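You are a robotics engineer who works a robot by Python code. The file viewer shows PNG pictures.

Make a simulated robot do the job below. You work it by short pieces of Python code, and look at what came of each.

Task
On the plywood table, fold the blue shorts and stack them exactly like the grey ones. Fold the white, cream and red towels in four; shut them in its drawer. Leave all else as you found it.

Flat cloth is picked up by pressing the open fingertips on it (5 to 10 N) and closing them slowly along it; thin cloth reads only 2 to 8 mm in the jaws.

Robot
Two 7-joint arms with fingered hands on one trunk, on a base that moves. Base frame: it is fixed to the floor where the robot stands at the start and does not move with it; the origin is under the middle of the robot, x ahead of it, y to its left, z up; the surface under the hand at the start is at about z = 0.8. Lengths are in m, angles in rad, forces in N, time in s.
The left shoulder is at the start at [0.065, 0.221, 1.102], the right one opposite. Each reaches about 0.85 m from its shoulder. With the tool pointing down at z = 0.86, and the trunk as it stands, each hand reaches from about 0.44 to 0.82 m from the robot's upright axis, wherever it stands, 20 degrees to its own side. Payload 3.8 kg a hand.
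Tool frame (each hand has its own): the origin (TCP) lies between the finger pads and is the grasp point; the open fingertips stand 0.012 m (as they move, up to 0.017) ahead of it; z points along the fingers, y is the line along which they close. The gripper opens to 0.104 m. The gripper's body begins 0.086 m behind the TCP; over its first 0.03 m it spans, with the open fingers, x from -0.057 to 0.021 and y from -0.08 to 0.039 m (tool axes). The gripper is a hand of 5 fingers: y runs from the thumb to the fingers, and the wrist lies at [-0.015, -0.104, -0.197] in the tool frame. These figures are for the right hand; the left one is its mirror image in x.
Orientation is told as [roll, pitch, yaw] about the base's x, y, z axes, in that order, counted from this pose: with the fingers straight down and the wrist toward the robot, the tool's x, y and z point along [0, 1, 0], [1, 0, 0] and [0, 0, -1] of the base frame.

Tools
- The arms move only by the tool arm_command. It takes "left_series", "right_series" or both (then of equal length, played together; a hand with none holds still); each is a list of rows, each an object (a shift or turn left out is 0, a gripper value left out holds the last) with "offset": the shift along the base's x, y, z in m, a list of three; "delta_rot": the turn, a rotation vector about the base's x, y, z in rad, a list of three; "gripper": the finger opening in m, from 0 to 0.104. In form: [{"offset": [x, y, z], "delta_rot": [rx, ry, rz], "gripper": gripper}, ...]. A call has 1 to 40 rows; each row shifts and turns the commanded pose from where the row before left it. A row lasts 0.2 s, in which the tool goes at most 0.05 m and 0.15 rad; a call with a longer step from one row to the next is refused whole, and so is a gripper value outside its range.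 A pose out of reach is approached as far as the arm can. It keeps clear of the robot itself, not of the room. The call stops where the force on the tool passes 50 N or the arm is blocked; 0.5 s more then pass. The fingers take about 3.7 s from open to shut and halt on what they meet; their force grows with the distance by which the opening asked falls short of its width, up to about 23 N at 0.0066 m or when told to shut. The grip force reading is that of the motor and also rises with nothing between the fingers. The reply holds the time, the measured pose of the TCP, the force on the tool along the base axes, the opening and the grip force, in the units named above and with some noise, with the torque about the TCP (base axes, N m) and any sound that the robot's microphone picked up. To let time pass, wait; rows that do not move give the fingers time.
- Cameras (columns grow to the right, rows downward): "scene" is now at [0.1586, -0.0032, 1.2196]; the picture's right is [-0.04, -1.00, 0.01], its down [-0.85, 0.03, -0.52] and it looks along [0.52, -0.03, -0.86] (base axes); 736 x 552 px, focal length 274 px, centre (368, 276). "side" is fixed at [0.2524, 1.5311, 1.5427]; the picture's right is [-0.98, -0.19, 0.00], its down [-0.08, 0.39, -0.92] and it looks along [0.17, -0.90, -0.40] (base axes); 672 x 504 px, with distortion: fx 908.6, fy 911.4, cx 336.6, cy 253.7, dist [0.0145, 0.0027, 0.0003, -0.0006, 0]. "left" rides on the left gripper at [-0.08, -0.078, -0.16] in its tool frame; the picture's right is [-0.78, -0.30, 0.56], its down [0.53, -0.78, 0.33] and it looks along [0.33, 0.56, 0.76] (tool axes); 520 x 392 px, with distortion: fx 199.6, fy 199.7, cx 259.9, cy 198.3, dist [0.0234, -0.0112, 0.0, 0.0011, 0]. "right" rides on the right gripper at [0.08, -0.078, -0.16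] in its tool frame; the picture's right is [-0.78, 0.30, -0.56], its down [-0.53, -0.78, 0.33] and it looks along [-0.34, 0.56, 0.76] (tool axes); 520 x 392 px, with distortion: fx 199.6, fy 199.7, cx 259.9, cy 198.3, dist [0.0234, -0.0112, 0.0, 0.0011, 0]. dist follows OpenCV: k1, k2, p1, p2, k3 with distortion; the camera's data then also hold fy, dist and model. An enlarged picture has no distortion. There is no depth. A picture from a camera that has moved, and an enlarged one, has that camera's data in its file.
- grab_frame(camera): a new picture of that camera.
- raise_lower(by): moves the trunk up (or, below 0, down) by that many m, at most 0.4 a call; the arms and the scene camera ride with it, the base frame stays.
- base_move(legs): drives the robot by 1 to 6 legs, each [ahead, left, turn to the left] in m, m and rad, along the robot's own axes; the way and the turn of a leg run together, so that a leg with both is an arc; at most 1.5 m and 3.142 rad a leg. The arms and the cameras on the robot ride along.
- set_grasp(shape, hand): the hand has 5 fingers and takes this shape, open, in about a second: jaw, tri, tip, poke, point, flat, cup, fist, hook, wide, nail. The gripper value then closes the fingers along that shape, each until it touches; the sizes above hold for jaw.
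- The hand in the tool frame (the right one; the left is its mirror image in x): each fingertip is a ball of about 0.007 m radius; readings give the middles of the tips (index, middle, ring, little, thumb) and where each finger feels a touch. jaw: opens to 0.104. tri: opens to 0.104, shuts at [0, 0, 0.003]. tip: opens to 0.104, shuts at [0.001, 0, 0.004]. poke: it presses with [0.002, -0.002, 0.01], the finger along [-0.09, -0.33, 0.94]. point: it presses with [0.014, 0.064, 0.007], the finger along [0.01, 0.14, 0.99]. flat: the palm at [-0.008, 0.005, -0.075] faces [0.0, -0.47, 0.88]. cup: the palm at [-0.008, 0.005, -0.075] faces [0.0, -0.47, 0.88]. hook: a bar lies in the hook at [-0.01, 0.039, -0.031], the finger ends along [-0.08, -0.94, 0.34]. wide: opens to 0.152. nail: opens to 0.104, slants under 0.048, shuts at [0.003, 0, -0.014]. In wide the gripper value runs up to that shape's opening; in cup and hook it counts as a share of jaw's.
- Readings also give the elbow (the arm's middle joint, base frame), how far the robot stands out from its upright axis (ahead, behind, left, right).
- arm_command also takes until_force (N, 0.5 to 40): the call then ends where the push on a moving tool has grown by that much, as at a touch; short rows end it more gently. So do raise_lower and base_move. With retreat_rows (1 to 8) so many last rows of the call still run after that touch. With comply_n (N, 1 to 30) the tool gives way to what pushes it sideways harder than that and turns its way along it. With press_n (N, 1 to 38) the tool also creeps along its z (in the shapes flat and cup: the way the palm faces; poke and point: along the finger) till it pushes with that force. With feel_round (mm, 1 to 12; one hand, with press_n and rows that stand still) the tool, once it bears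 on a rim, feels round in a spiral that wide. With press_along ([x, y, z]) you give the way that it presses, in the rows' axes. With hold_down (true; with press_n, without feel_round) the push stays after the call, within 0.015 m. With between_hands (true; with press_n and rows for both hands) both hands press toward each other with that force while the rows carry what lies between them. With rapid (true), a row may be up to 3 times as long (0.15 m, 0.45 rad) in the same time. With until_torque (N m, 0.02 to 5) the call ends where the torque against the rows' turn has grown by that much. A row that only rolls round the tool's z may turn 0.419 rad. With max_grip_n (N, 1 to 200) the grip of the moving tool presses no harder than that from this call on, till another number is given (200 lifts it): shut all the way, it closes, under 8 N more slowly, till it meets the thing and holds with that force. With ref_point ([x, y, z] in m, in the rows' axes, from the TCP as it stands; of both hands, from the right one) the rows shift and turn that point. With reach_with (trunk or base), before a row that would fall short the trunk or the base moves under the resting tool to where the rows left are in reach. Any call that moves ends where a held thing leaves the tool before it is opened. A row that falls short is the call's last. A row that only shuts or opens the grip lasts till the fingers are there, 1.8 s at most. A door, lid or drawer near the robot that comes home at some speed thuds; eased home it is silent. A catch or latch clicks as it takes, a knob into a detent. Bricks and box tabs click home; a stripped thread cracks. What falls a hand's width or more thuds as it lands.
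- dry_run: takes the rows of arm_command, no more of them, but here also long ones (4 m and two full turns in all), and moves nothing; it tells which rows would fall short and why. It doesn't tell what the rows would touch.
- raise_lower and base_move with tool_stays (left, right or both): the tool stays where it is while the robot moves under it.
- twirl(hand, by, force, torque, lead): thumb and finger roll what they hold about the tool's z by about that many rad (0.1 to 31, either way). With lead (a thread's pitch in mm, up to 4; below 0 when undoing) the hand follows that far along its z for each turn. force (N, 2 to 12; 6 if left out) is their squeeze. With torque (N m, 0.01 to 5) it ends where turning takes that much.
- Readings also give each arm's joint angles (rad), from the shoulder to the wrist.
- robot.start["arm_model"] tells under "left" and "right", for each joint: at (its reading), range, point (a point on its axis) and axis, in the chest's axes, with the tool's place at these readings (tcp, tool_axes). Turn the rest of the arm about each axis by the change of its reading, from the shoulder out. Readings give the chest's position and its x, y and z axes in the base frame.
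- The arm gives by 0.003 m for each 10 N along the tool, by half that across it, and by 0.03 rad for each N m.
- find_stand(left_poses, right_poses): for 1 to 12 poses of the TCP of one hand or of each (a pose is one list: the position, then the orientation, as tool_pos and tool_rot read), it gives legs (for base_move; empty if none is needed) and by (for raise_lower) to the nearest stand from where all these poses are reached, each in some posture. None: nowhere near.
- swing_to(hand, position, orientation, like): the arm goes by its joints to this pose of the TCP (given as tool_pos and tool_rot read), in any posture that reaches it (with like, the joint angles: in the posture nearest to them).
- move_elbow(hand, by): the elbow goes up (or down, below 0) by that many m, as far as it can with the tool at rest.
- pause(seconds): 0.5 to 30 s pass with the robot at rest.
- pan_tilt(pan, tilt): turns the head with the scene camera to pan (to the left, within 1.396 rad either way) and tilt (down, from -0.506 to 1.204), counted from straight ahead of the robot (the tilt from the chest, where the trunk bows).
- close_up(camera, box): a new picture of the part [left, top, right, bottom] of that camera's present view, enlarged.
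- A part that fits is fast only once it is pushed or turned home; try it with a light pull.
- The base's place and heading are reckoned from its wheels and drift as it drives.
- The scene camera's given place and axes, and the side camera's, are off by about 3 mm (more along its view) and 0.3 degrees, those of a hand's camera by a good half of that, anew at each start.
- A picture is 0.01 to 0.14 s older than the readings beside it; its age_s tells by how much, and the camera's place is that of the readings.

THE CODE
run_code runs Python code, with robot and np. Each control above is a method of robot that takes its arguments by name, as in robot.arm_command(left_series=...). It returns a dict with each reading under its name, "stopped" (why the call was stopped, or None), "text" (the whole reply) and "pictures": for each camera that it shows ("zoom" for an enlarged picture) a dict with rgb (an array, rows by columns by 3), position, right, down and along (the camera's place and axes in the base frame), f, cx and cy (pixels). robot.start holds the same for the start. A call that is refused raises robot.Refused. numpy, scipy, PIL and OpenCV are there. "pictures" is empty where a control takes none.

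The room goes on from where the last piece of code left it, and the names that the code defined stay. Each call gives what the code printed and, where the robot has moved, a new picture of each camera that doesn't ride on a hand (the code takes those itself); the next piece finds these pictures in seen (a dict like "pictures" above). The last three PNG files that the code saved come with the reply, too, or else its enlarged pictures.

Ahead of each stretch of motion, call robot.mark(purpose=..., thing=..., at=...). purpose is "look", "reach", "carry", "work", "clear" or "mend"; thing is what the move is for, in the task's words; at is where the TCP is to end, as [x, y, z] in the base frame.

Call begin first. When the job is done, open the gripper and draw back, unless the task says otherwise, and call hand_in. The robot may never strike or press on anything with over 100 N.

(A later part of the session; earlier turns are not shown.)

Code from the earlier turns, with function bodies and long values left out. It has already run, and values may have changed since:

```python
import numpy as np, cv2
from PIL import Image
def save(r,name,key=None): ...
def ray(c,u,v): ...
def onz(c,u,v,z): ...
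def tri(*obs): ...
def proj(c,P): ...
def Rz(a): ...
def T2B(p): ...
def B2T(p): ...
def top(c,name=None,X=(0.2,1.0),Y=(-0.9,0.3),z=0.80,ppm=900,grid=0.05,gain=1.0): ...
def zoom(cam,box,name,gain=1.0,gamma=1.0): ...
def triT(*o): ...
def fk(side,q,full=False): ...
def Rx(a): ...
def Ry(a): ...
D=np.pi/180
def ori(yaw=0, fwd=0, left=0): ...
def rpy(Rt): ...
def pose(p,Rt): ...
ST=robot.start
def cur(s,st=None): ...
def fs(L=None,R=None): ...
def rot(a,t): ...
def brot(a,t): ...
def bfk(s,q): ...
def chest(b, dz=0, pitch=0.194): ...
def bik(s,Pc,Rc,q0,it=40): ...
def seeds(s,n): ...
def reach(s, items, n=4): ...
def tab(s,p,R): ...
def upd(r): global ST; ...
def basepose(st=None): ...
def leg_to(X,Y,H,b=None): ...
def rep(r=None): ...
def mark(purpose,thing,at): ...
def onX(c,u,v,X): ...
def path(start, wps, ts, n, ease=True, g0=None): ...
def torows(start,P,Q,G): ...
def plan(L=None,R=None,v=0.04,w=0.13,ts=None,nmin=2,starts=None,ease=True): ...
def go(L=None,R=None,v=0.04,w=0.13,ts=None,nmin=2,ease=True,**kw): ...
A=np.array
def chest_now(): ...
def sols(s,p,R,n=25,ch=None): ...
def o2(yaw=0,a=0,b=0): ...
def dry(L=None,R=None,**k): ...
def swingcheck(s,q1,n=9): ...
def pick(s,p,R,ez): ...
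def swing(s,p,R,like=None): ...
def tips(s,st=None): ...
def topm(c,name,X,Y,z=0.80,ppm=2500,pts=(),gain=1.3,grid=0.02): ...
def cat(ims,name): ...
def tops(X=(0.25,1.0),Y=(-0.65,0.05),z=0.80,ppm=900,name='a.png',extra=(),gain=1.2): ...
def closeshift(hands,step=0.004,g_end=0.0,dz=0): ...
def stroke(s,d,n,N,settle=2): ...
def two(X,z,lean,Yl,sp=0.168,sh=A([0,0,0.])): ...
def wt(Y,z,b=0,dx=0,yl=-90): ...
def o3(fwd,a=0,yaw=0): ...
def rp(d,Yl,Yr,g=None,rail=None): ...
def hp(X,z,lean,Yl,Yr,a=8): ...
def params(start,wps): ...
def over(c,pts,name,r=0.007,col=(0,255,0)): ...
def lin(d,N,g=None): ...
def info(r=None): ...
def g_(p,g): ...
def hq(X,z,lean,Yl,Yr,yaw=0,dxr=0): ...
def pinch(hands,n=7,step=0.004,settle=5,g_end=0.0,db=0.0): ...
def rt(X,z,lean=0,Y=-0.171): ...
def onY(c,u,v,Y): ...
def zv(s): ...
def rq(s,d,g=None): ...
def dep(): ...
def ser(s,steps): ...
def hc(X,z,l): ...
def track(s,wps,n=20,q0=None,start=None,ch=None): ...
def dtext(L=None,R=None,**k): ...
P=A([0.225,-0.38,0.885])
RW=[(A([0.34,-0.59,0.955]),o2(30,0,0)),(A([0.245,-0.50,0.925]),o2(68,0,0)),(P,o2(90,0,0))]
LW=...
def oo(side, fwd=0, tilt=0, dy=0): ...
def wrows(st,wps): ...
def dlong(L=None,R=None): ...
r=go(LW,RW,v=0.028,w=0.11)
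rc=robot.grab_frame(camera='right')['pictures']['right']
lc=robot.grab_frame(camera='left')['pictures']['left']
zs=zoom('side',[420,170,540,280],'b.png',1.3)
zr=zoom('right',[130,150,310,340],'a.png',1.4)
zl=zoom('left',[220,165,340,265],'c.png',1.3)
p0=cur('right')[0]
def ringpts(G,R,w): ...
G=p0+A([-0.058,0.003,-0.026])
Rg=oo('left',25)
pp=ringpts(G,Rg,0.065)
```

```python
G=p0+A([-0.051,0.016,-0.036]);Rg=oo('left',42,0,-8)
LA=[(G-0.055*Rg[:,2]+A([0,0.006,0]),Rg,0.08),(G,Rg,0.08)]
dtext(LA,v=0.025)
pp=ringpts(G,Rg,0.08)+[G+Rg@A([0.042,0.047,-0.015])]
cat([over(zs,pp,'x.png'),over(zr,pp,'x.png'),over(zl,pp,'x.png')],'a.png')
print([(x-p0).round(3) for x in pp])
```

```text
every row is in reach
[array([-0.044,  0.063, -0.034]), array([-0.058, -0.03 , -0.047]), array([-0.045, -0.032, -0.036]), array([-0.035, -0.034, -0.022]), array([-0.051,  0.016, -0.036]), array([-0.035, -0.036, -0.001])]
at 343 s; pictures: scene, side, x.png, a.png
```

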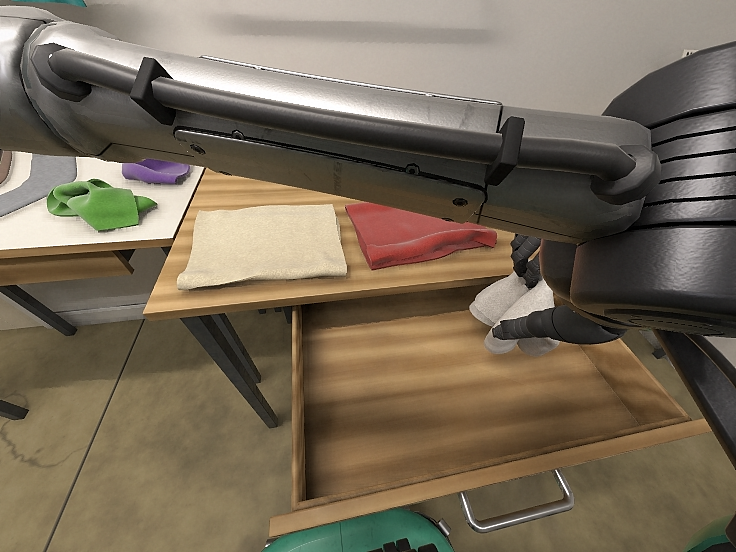

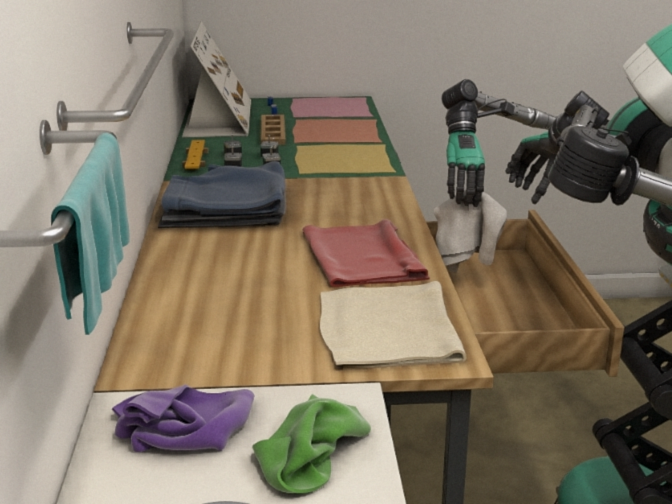

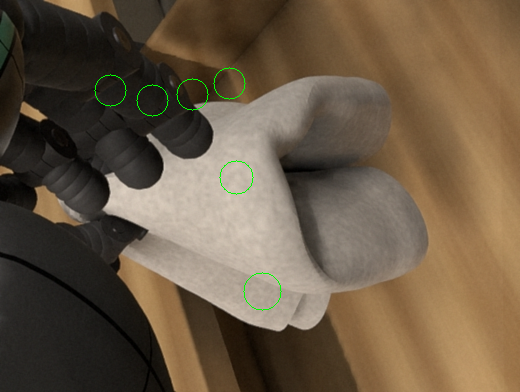

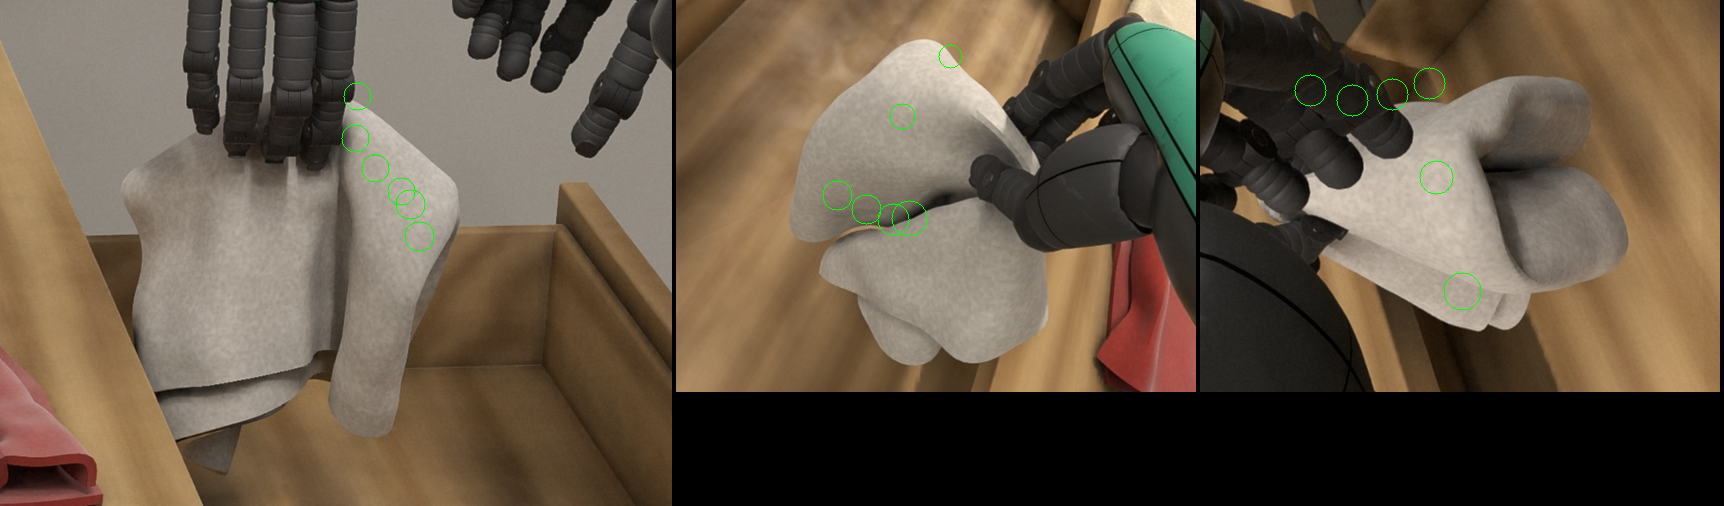

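```python
mark('mend','white towel',G)
LA=[(G-0.055*Rg[:,2]+A([0,0.006,0]),Rg,0.085),(G,Rg,0.085)]
r=go(LA,v=0.022)
zs=zoom('side',[420,160,560,280],'b.png',1.3)
zr=zoom('right',[100,100,330,340],'a.png',1.4)
zl=zoom('left',[190,130,400,330],'c.png',1.3)
```

```text
t 345.3 stopped None base [-0.197 -0.059  0.007]
left [ 0.1733 -0.3632  0.8501] rpyT [ 41.2   5.4 -95.9] F [ 0.3 -0.1 -0.8] w 0.0854 g 0.1 elb [0.16 0.05 1.05]
right [ 0.2252 -0.3803  0.8855] rpyT [-0.  -0.2 89.7] F [-0.2  0.3 -0.7] w 0.0086 g 23.2 elb [-0.06 -0.56  0.98]
at 346 s; pictures: scene, side, b.png, a.png, c.png
```

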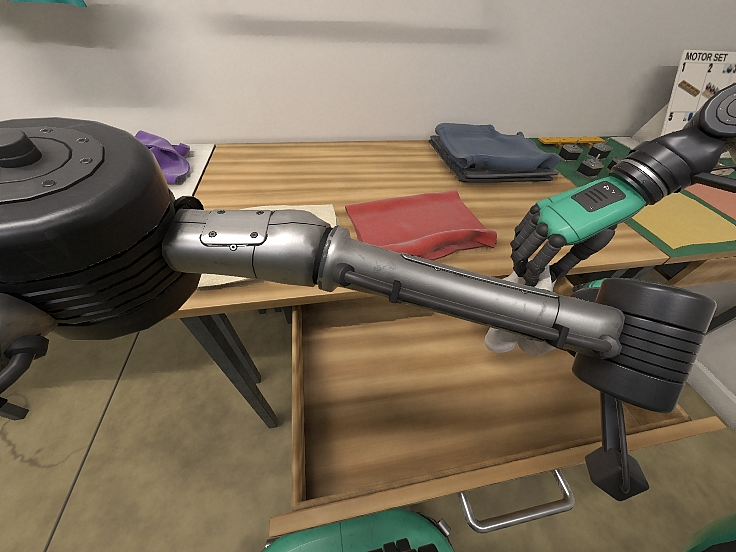

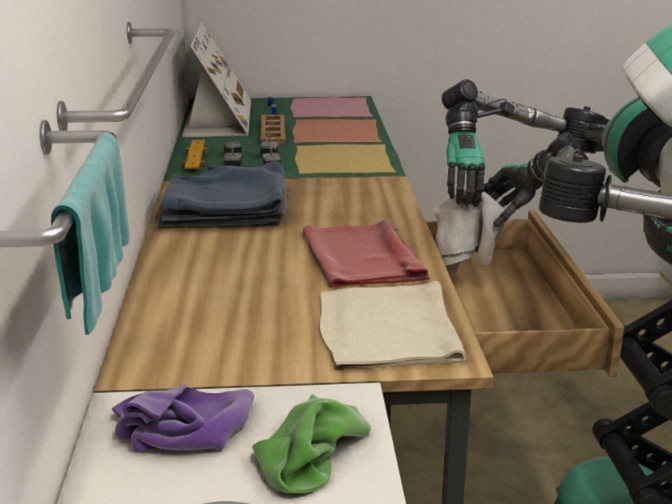

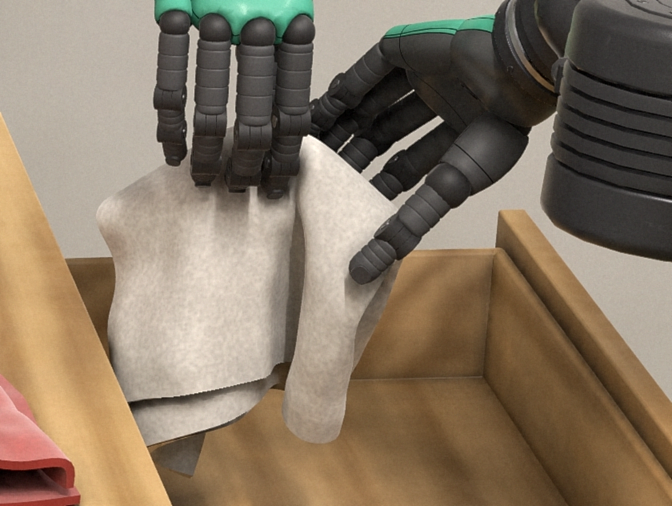

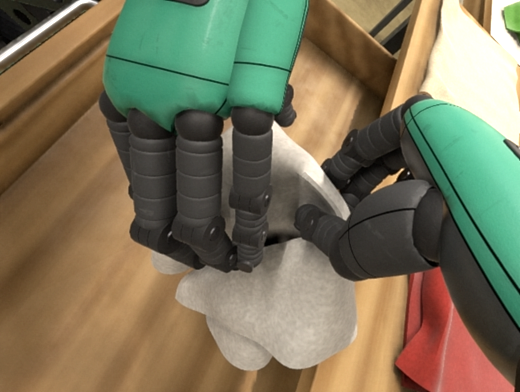

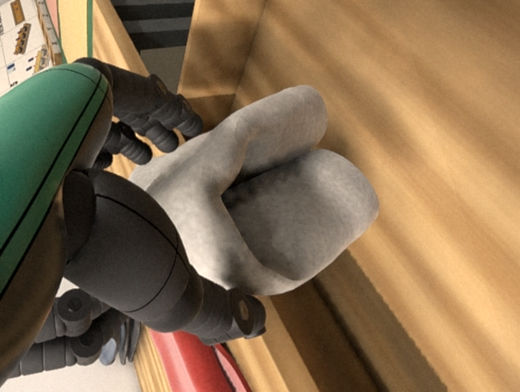

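```python
pL,RL=cur('left')
d=RL[:,2]*0.004+RL[:,0]*0.002+A([0,-0.002,0])
mark('mend','white towel',pL+d)
rows=lin(d,3)
for i,g in enumerate((0.078,0.071,0.064)): rows[i]['gripper']=g
rows+=[{'gripper':0.025},{'gripper':0.0},{'gripper':0.0},{'gripper':0.0}]
r=upd(robot.arm_command(left_series=rows));rep();print(tips('left'),tips('right'))
zs=zoom('side',[420,160,560,280],'b.png',1.3)
zr=zoom('right',[100,100,330,340],'a.png',1.4)
zl=zoom('left',[190,130,400,330],'c.png',1.3)
```

```text
t 348.3 stopped None base [-0.197 -0.059  0.007]
left [ 0.1773 -0.3662  0.849 ] rpyT [ 41.3   5.4 -96. ] F [-0.6 -2.4 -0.6] w 0.0199 g 22.9 elb [0.17 0.05 1.03]
right [ 0.2254 -0.3798  0.8856] rpyT [-0.  -0.2 89.7] F [ 0.4  2.7 -0.2] w 0.0086 g 22.8 elb [-0.06 -0.56  0.98]
[[ 0.174 -0.382  0.841]
 [ 0.185 -0.385  0.852]
 [ 0.197 -0.388  0.865]
 [ 0.199 -0.386  0.884]
 [ 0.175 -0.36   0.849]] [[ 0.219 -0.365  0.882]
 [ 0.237 -0.369  0.882]
 [ 0.254 -0.372  0.885]
 [ 0.268 -0.371  0.897]
 [ 0.216 -0.383  0.884]]
at 350 s; pictures: scene, side, b.png, a.png, c.png
```

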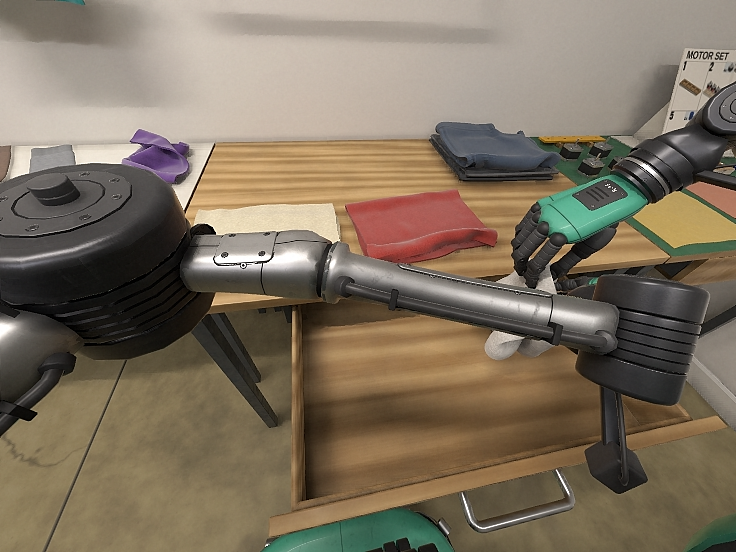

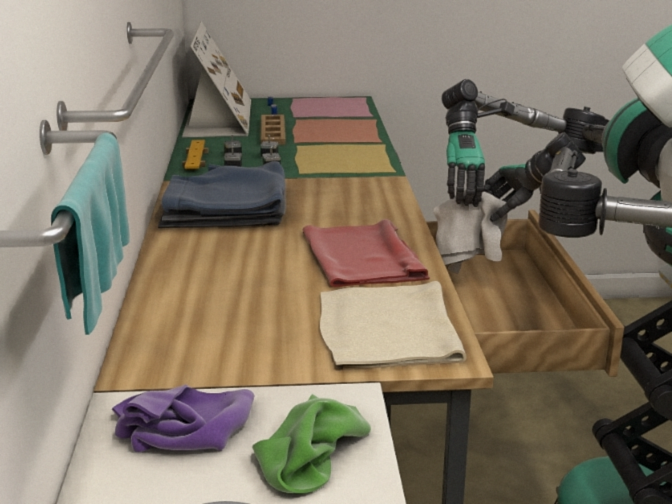

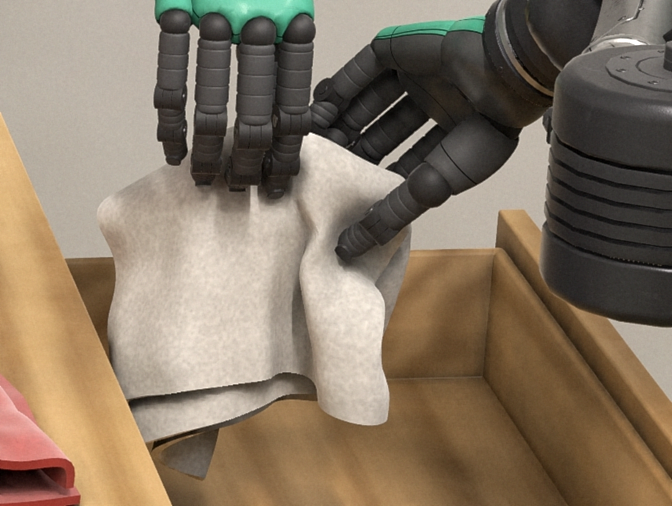

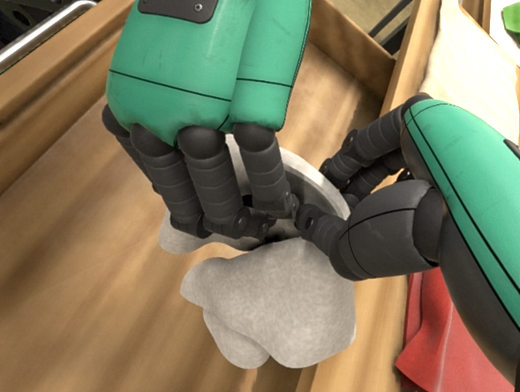

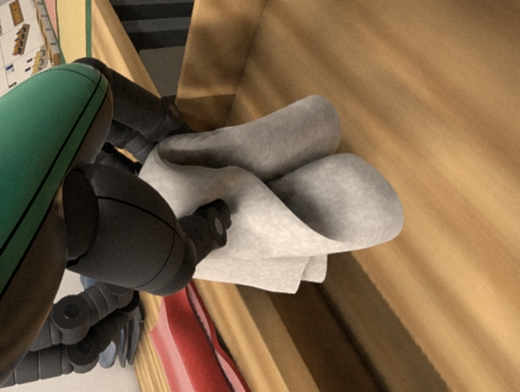

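```python
pR,RR=cur('right');pL,RL=cur('left')
Q=Ry(18*D)   # raises the near (left) end
PR=A([0.170,-0.385,0.785])
PL=PR+Q@(pL-pR)+A([0,-0.002,0]);print(PL,(Q@RR)[:,2],(Q@RL)[:,2])
Lw=[(PL,Q@RL)];Rw=[(PR,Q@RR)]
d=robot.dry_run(**plan(Lw,Rw,v=0.018))['text'].split('\n')[0];print(d)
if 'every' in d:
    mark('mend','white towel',PR)
    r=go(Lw,Rw,v=0.018)
    zs=zoom('side',[420,190,560,310],'b.png',1.3)
    zr=zoom('right',[100,130,340,392],'a.png',1.4)
    zl=zoom('left',[170,130,400,350],'c.png',1.3)
```

```text
[ 0.11293874 -0.3733233   0.76505681] [-0.30899247  0.00399992 -0.95105607] [ 4.00304747e-01  7.93272893e-04 -9.16381733e-01]
every row is in reach
t 351.5 stopped None base [-0.197 -0.059  0.008]
left [ 0.1132 -0.3732  0.7644] rpyT [ 23.4   3.5 -97.5] F [-0.9 -1.7 -0.4] w 0.0152 g 23.1 elb [0.15 0.05 0.94]
right [ 0.1697 -0.3853  0.7852] rpyT [18.2 -0.2 89.5] F [0.8 2.3 0.2] w 0.0086 g 23.4 elb [-0.08 -0.56  0.95]
at 352 s; pictures: scene, side, b.png, a.png, c.png
```

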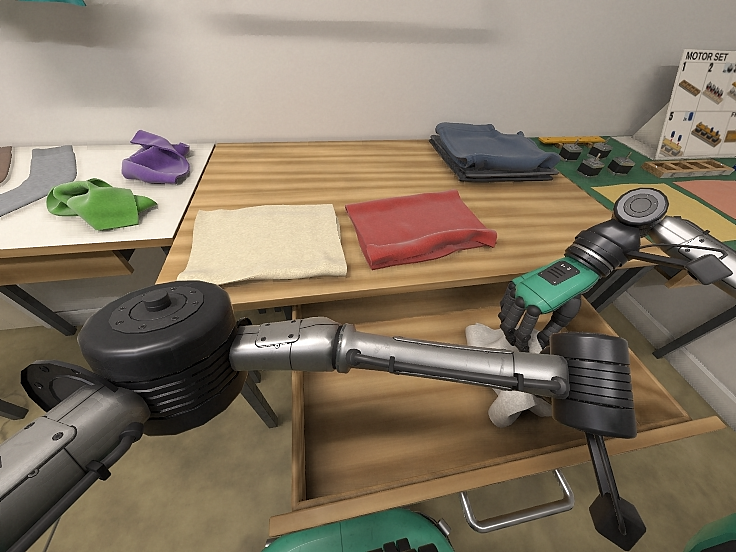

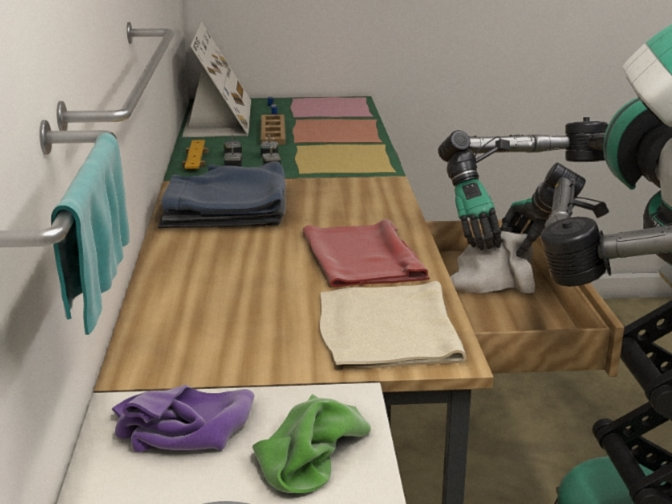

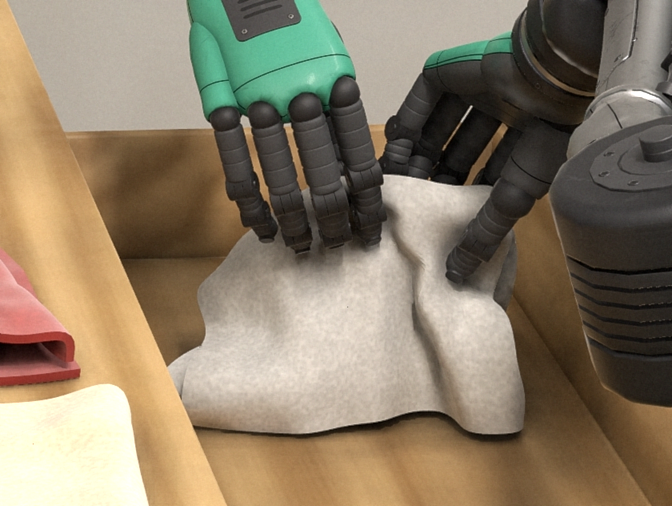

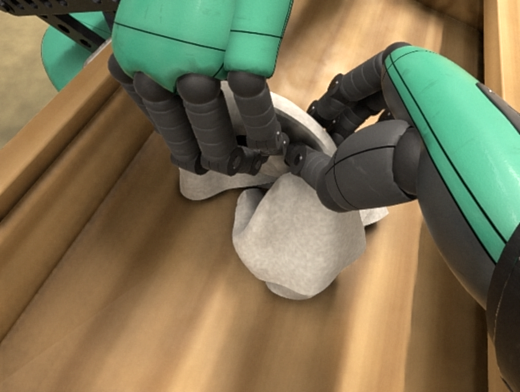

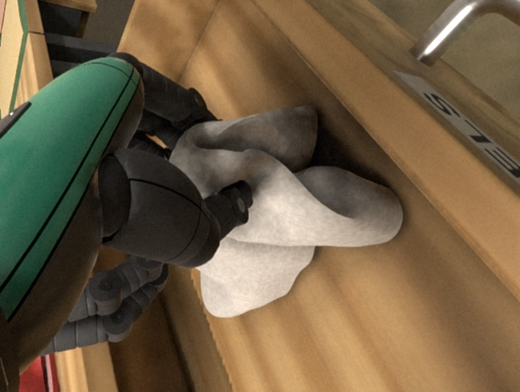

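```python
pR,RR=cur('right')
zr0=zr;zs0=zs
mark('mend','white towel',[0.21,-0.41,0.82])
rows=lin([0.005,-0.002,0],3)
for i,g in enumerate((0.016,0.023,0.03)): rows[i]['gripper']=g
st=(pR+A([0.005,-0.002,0]),RR)
wps=[(pR+A([0.02,-0.005,0.028]),oo('right',-12),0.045),(A([0.212,-0.405,0.825]),oo('right',-5,0,-15),0.07)]
rows+=torows(st,*path(st,wps,params(st,wps),6,True,0.03))
r=upd(robot.arm_command(right_series=rows));rep()
zs=zoom('side',[420,190,560,310],'b.png',1.3)
zr=zoom('right',[80,130,340,392],'a.png',1.4)
zc=zoom('scene',[440,290,620,440],'c.png',1.3)
```

```text
t 354.0 stopped None base [-0.197 -0.059  0.007]
left [ 0.1132 -0.3728  0.7646] rpyT [ 23.4   3.4 -97.5] F [ 0.   0.  -0.5] w 0.014 g 23.3 elb [0.15 0.05 0.94]
right [ 0.2121 -0.4052  0.8248] rpyT [ 4.5  1.6 75.1] F [-0.2  0.4 -0.3] w 0.0686 g 0.1 elb [-0.1  -0.56  0.94]
at 354 s; pictures: scene, side, b.png, a.png, c.png
```

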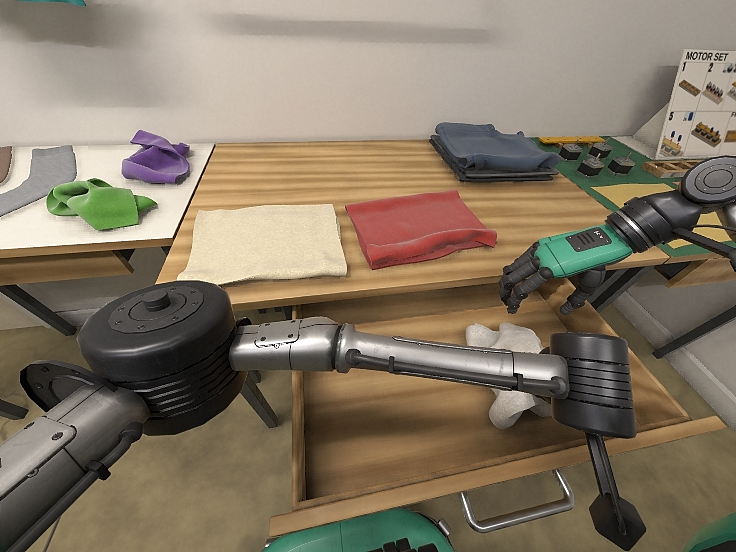

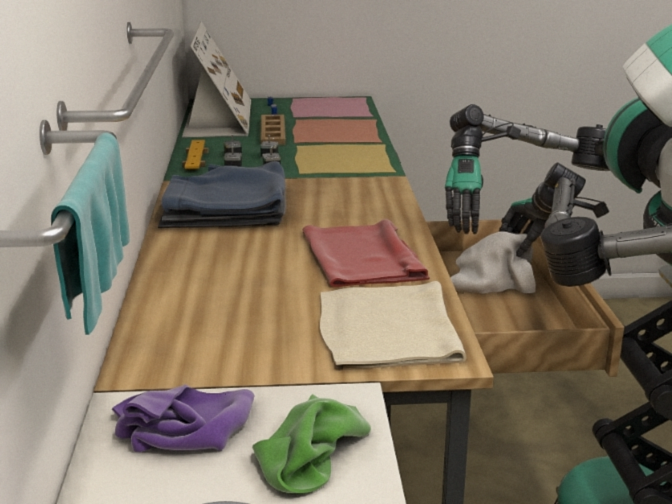

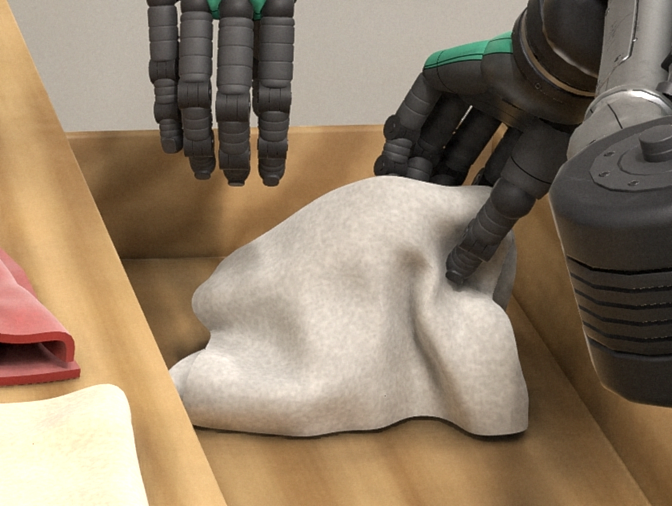

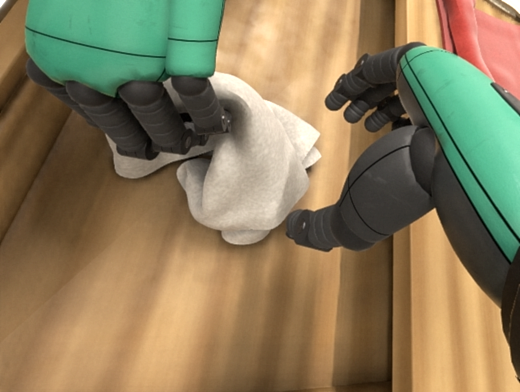

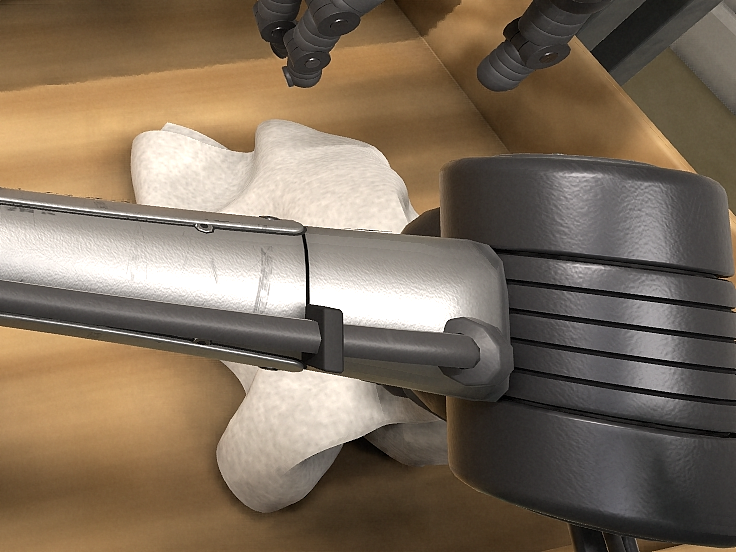

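```python
zr=zoom('right',[125,165,300,305],'x.png',1.15)
Image.fromarray(np.clip(zr['rgb']*1.15,0,255).astype(np.uint8)).resize((1040,784),Image.LANCZOS).save('a.png')
zl=zoom('left',[190,170,380,340],'x.png',1.2)
Image.fromarray(np.clip(zl['rgb']*1.3,0,255).astype(np.uint8)).resize((1040,784),Image.LANCZOS).save('b.png')
ims=[topm(c,None,(0.03,0.33),(-0.52,-0.26),0.695,1900,gain=1.3) for c in (zr,zc,zs)]
cat(ims,'c.png')
```

```text
at 354 s; pictures: x.png, b.png, c.png
```

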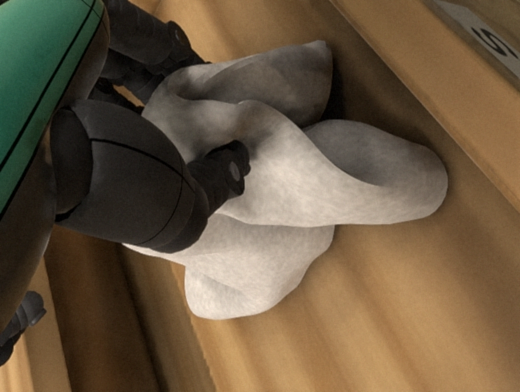

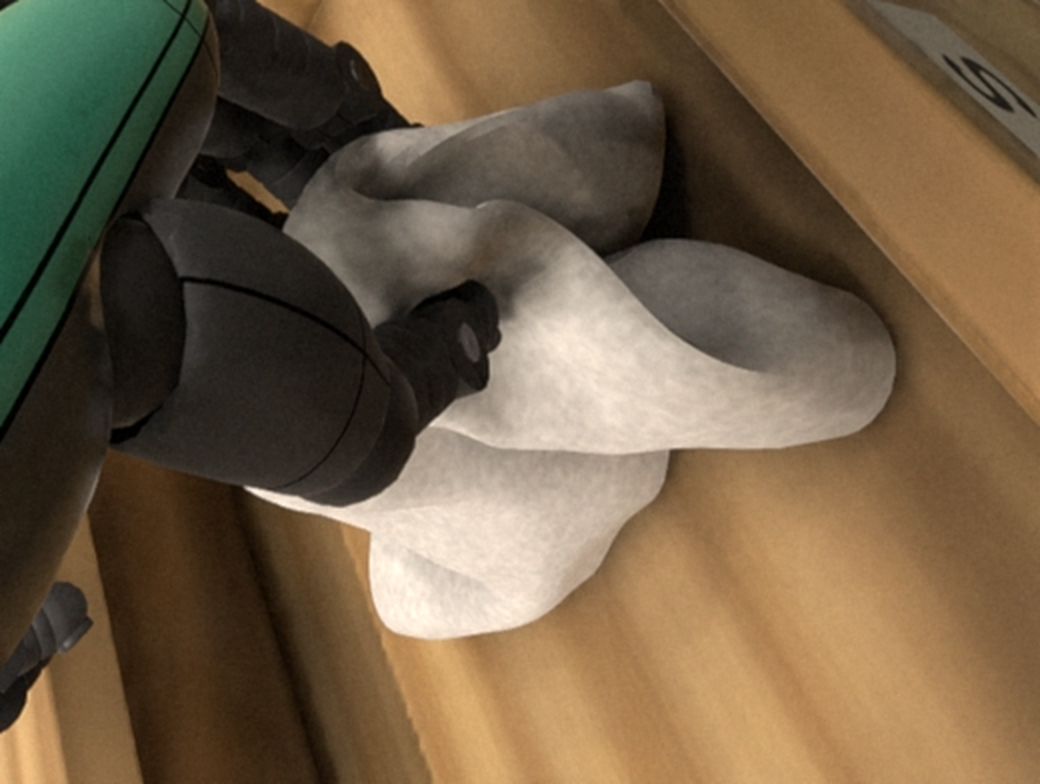

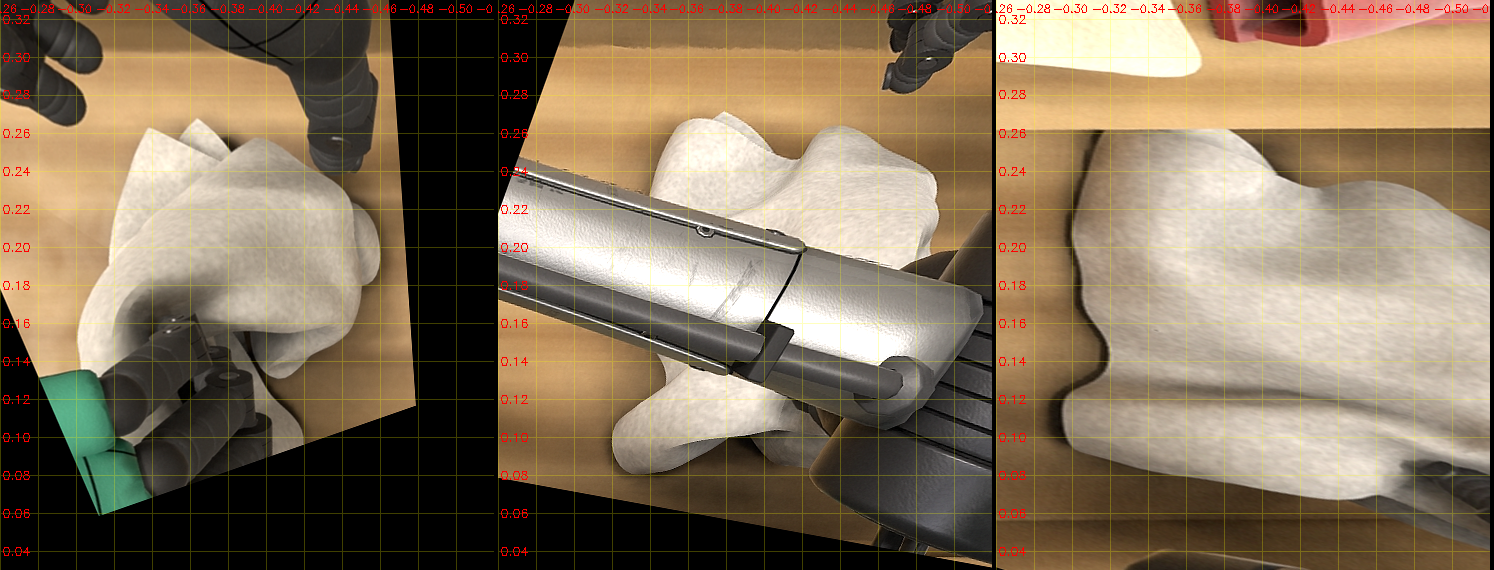

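```python
def px(c,X,Y,z=0.695):
    u=proj(c,T2B(A([X,Y,z])));return (c,float(u[0]),float(u[1]))
print('A r+c',triT(px(zr,0.257,-0.397),(zc,270,121)),' r+s',triT(px(zr,0.257,-0.397),(zs,194,297)),' c+s',triT((zc,270,121),(zs,194,297)))
print('B r+c',triT(px(zr,0.228,-0.441),(zc,380,150)))
print('innercorner',triT(px(zr,0.267,-0.363),(zc,166,123)))
print('outercorner',triT(px(zr,0.262,-0.338),(zc,140,133)))
print('bulge',triT(px(zr,0.21,-0.458),(zc,403,180)))
big=cv2.resize(np.clip(zr['rgb']*1.1,0,255).astype(np.uint8),(1300,980),interpolation=cv2.INTER_CUBIC)
g=cv2.createCLAHE(3.0,(4,4)).apply(cv2.cvtColor(big,cv2.COLOR_RGB2GRAY));Image.fromarray(g).save('a.png')
g=cv2.createCLAHE(3.0,(4,4)).apply(cv2.cvtColor(zr0['rgb'],cv2.COLOR_RGB2GRAY));Image.fromarray(cv2.resize(g[140:330,150:420],None,fx=4,fy=4,interpolation=cv2.INTER_CUBIC)).save('b.png')
print(zr['position'],B2T(zr['position']))
```

```text
A r+c (array([ 0.24 , -0.406,  0.737]), [0.0006, 0.0006])  r+s (array([ 0.245, -0.404,  0.726]), [0.0012, 0.0012])  c+s (array([ 0.245, -0.414,  0.724]), [0.0021, 0.0021])
B r+c (array([ 0.21 , -0.444,  0.748]), [0.0001, 0.0001])
innercorner (array([ 0.261, -0.368,  0.711]), [0.0011, 0.0011])
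outercorner (array([ 0.253, -0.347,  0.717]), [0.0013, 0.0013])
bulge (array([ 0.199, -0.458,  0.734]), [0.0, 0.0])
[ 0.2403 -0.4113  0.993 ] [ 0.12878095 -0.45861449  0.993     ]
at 354 s; pictures: a.png, b.png
```

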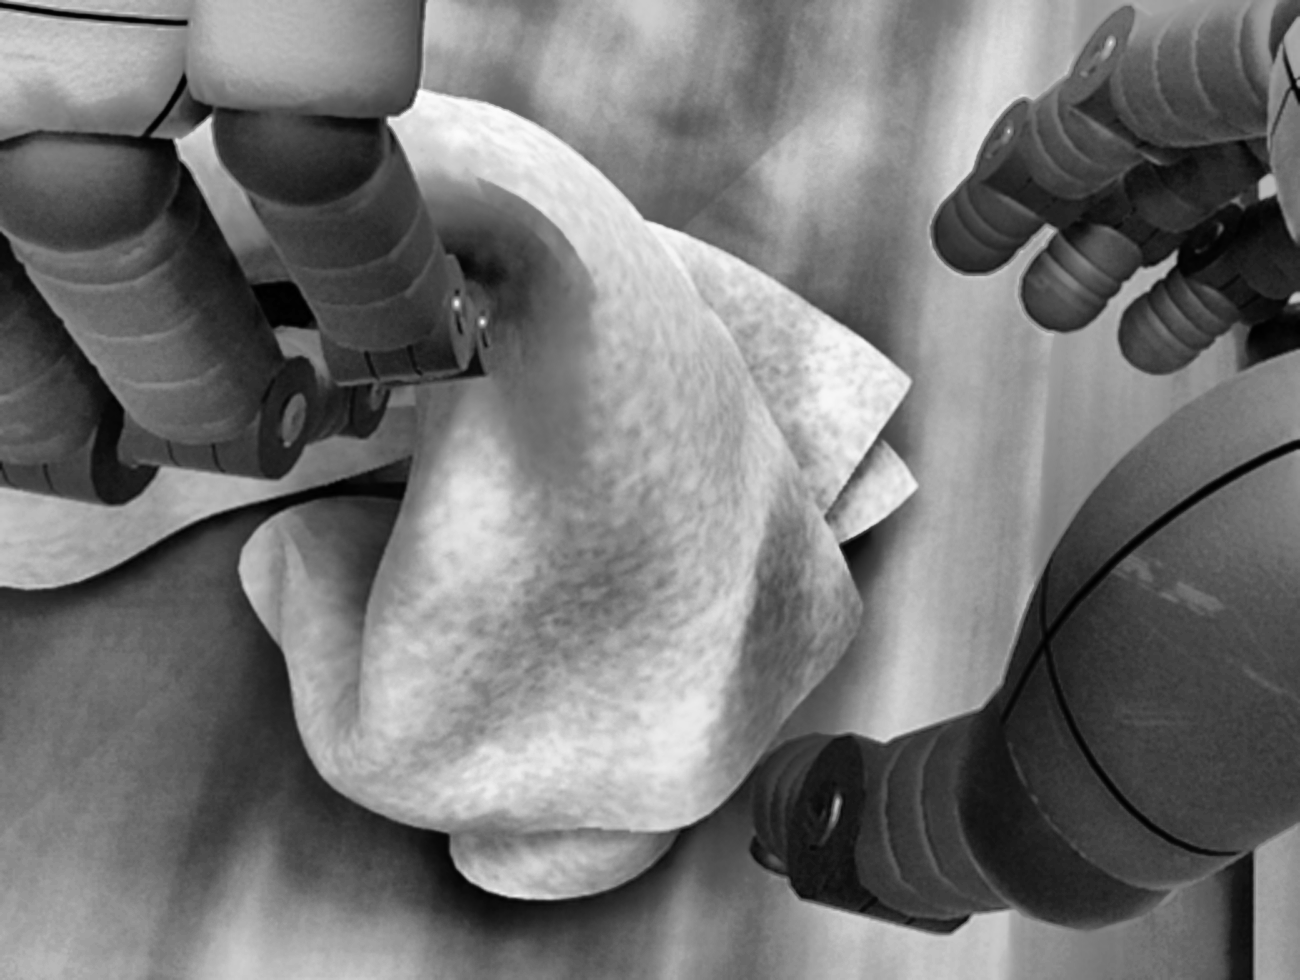

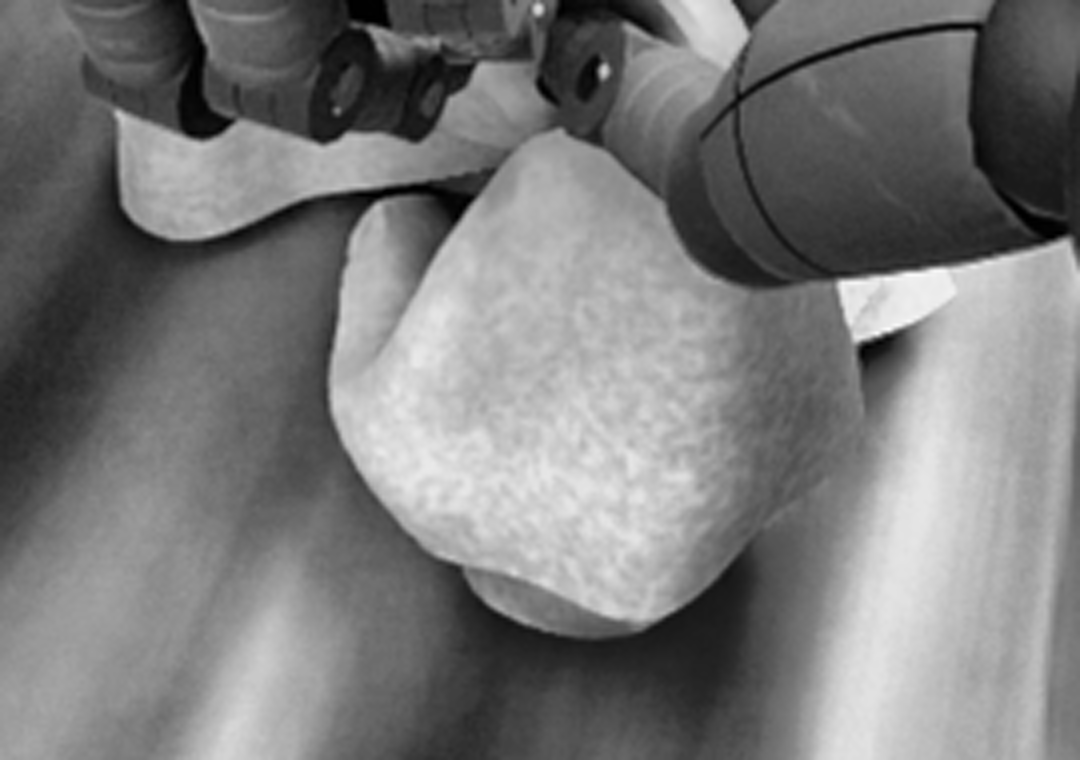

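```python
pL,RL=cur('left')
Rr=o2(26,30,0);Gr=A([0.188,-0.396,0.732])
Rw=[(Gr-0.058*Rr[:,2],Rr,0.08),(Gr,Rr,0.08)]
Lw=[(pL+A([0,0.002,0]),Rx(-14*D)@RL),(pL+A([0,0.002,0]),Rx(-14*D)@RL)]
def rpts(G,R,w): return [G+R@A([x,y,z]) for x,y,z in ([0,-w/2-0.007,0.003],[0.006,w/2+0.007,0.004],[-0.011,w/2+0.007,0.004],[-0.028,w/2+0.007,0],[0,0,0])]
pp=rpts(Gr,Rr,0.08)
cat([over(zs,pp,'x.png'),over(zr,pp,'x.png'),over(zc,pp,'x.png')],'a.png')
dtext(Lw,Rw,v=0.02,ts=[0.68,1])
```

```text
every row is in reach
at 354 s; pictures: scene, side, x.png, a.png
```

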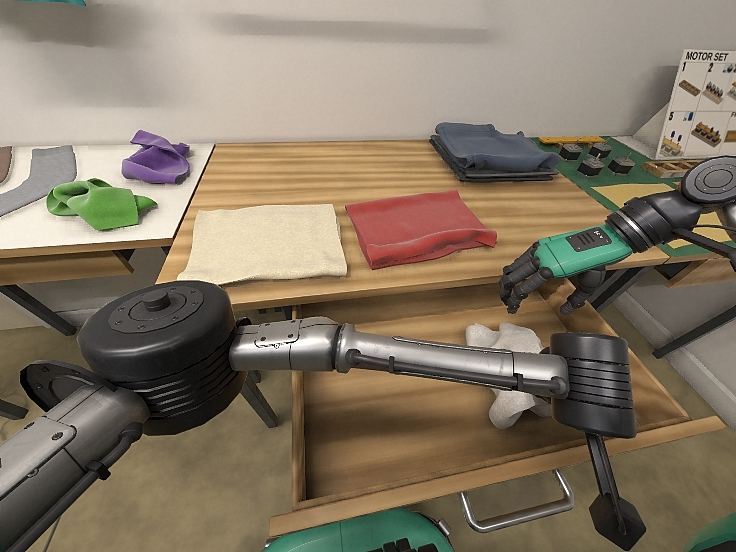

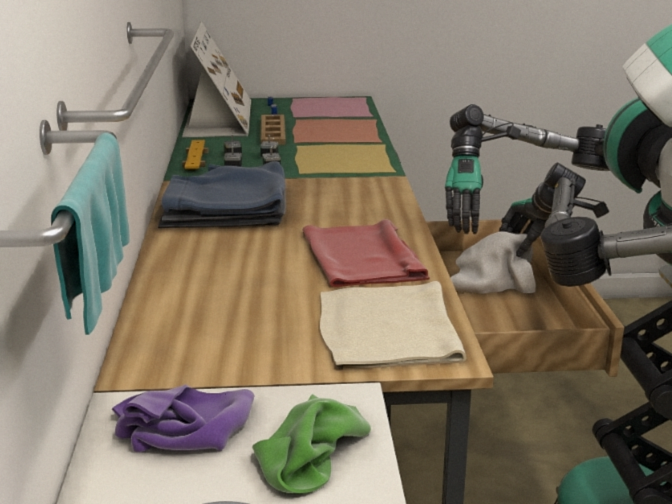

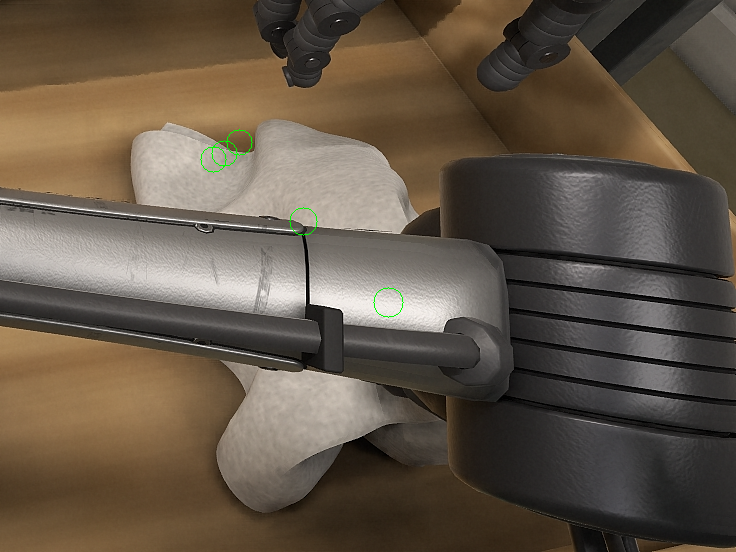

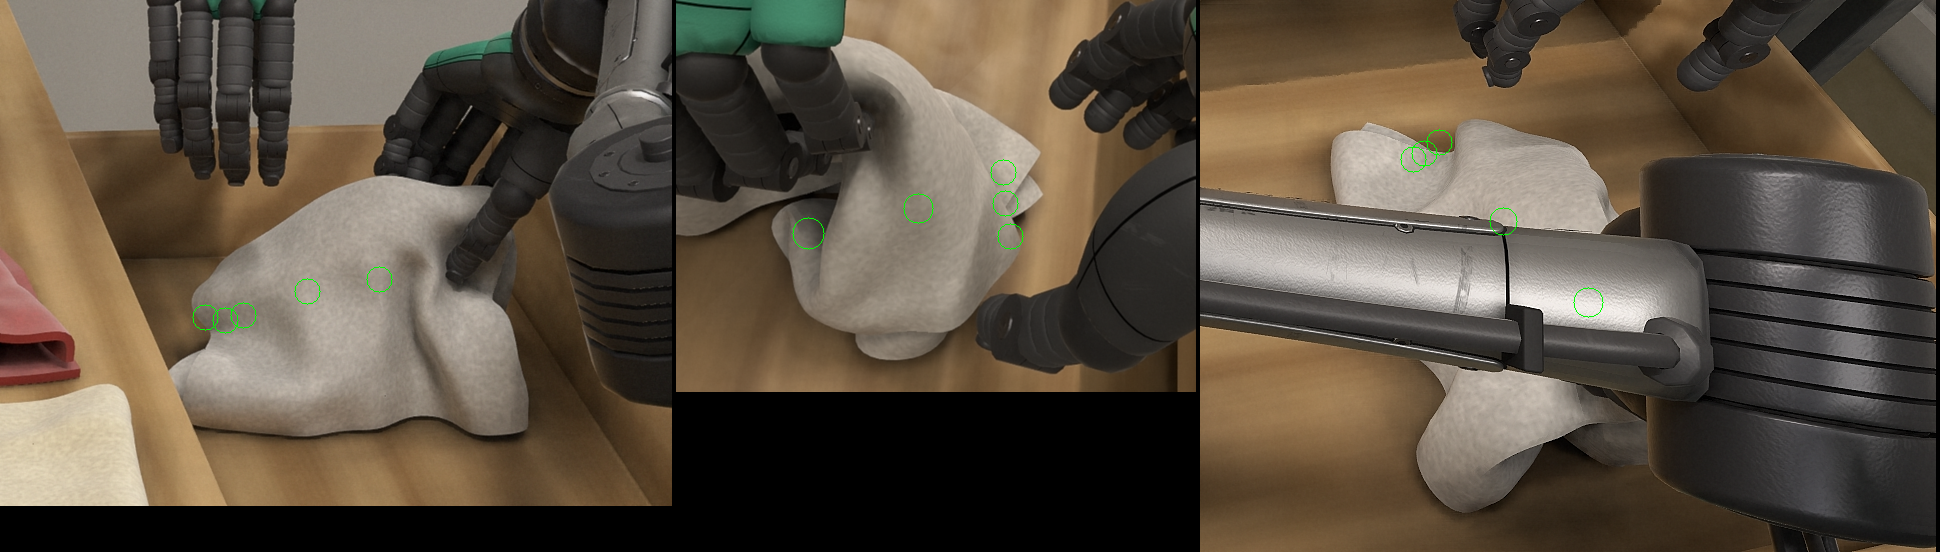

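```python
Gr=A([0.189,-0.399,0.737])
Rw=[(Gr-0.055*Rr[:,2],Rr,0.08),(Gr,Rr,0.08)]
mark('mend','white towel',Gr)
r=go(Lw,Rw,v=0.02,ts=[0.68,1])
zs=zoom('side',[420,190,560,310],'b.png',1.3)
zr=zoom('right',[130,110,370,350],'a.png',1.4)
zc=zoom('scene',[440,290,620,440],'c.png',1.3)
```

```text
t 357.2 stopped None base [-0.197 -0.059  0.007]
left [ 0.113  -0.3707  0.7651] rpyT [ 25.  -10.7 -97.4] F [-0.   0.3 -0.6] w 0.0133 g 22.9 elb [0.14 0.09 0.9 ]
right [ 0.1888 -0.3993  0.7369] rpyT [30.1 -0.2 26.1] F [-0.2  0.5  0.1] w 0.0796 g 0.0 elb [-0.18 -0.5   0.86]
at 357 s; pictures: scene, side, b.png, a.png, c.png
```

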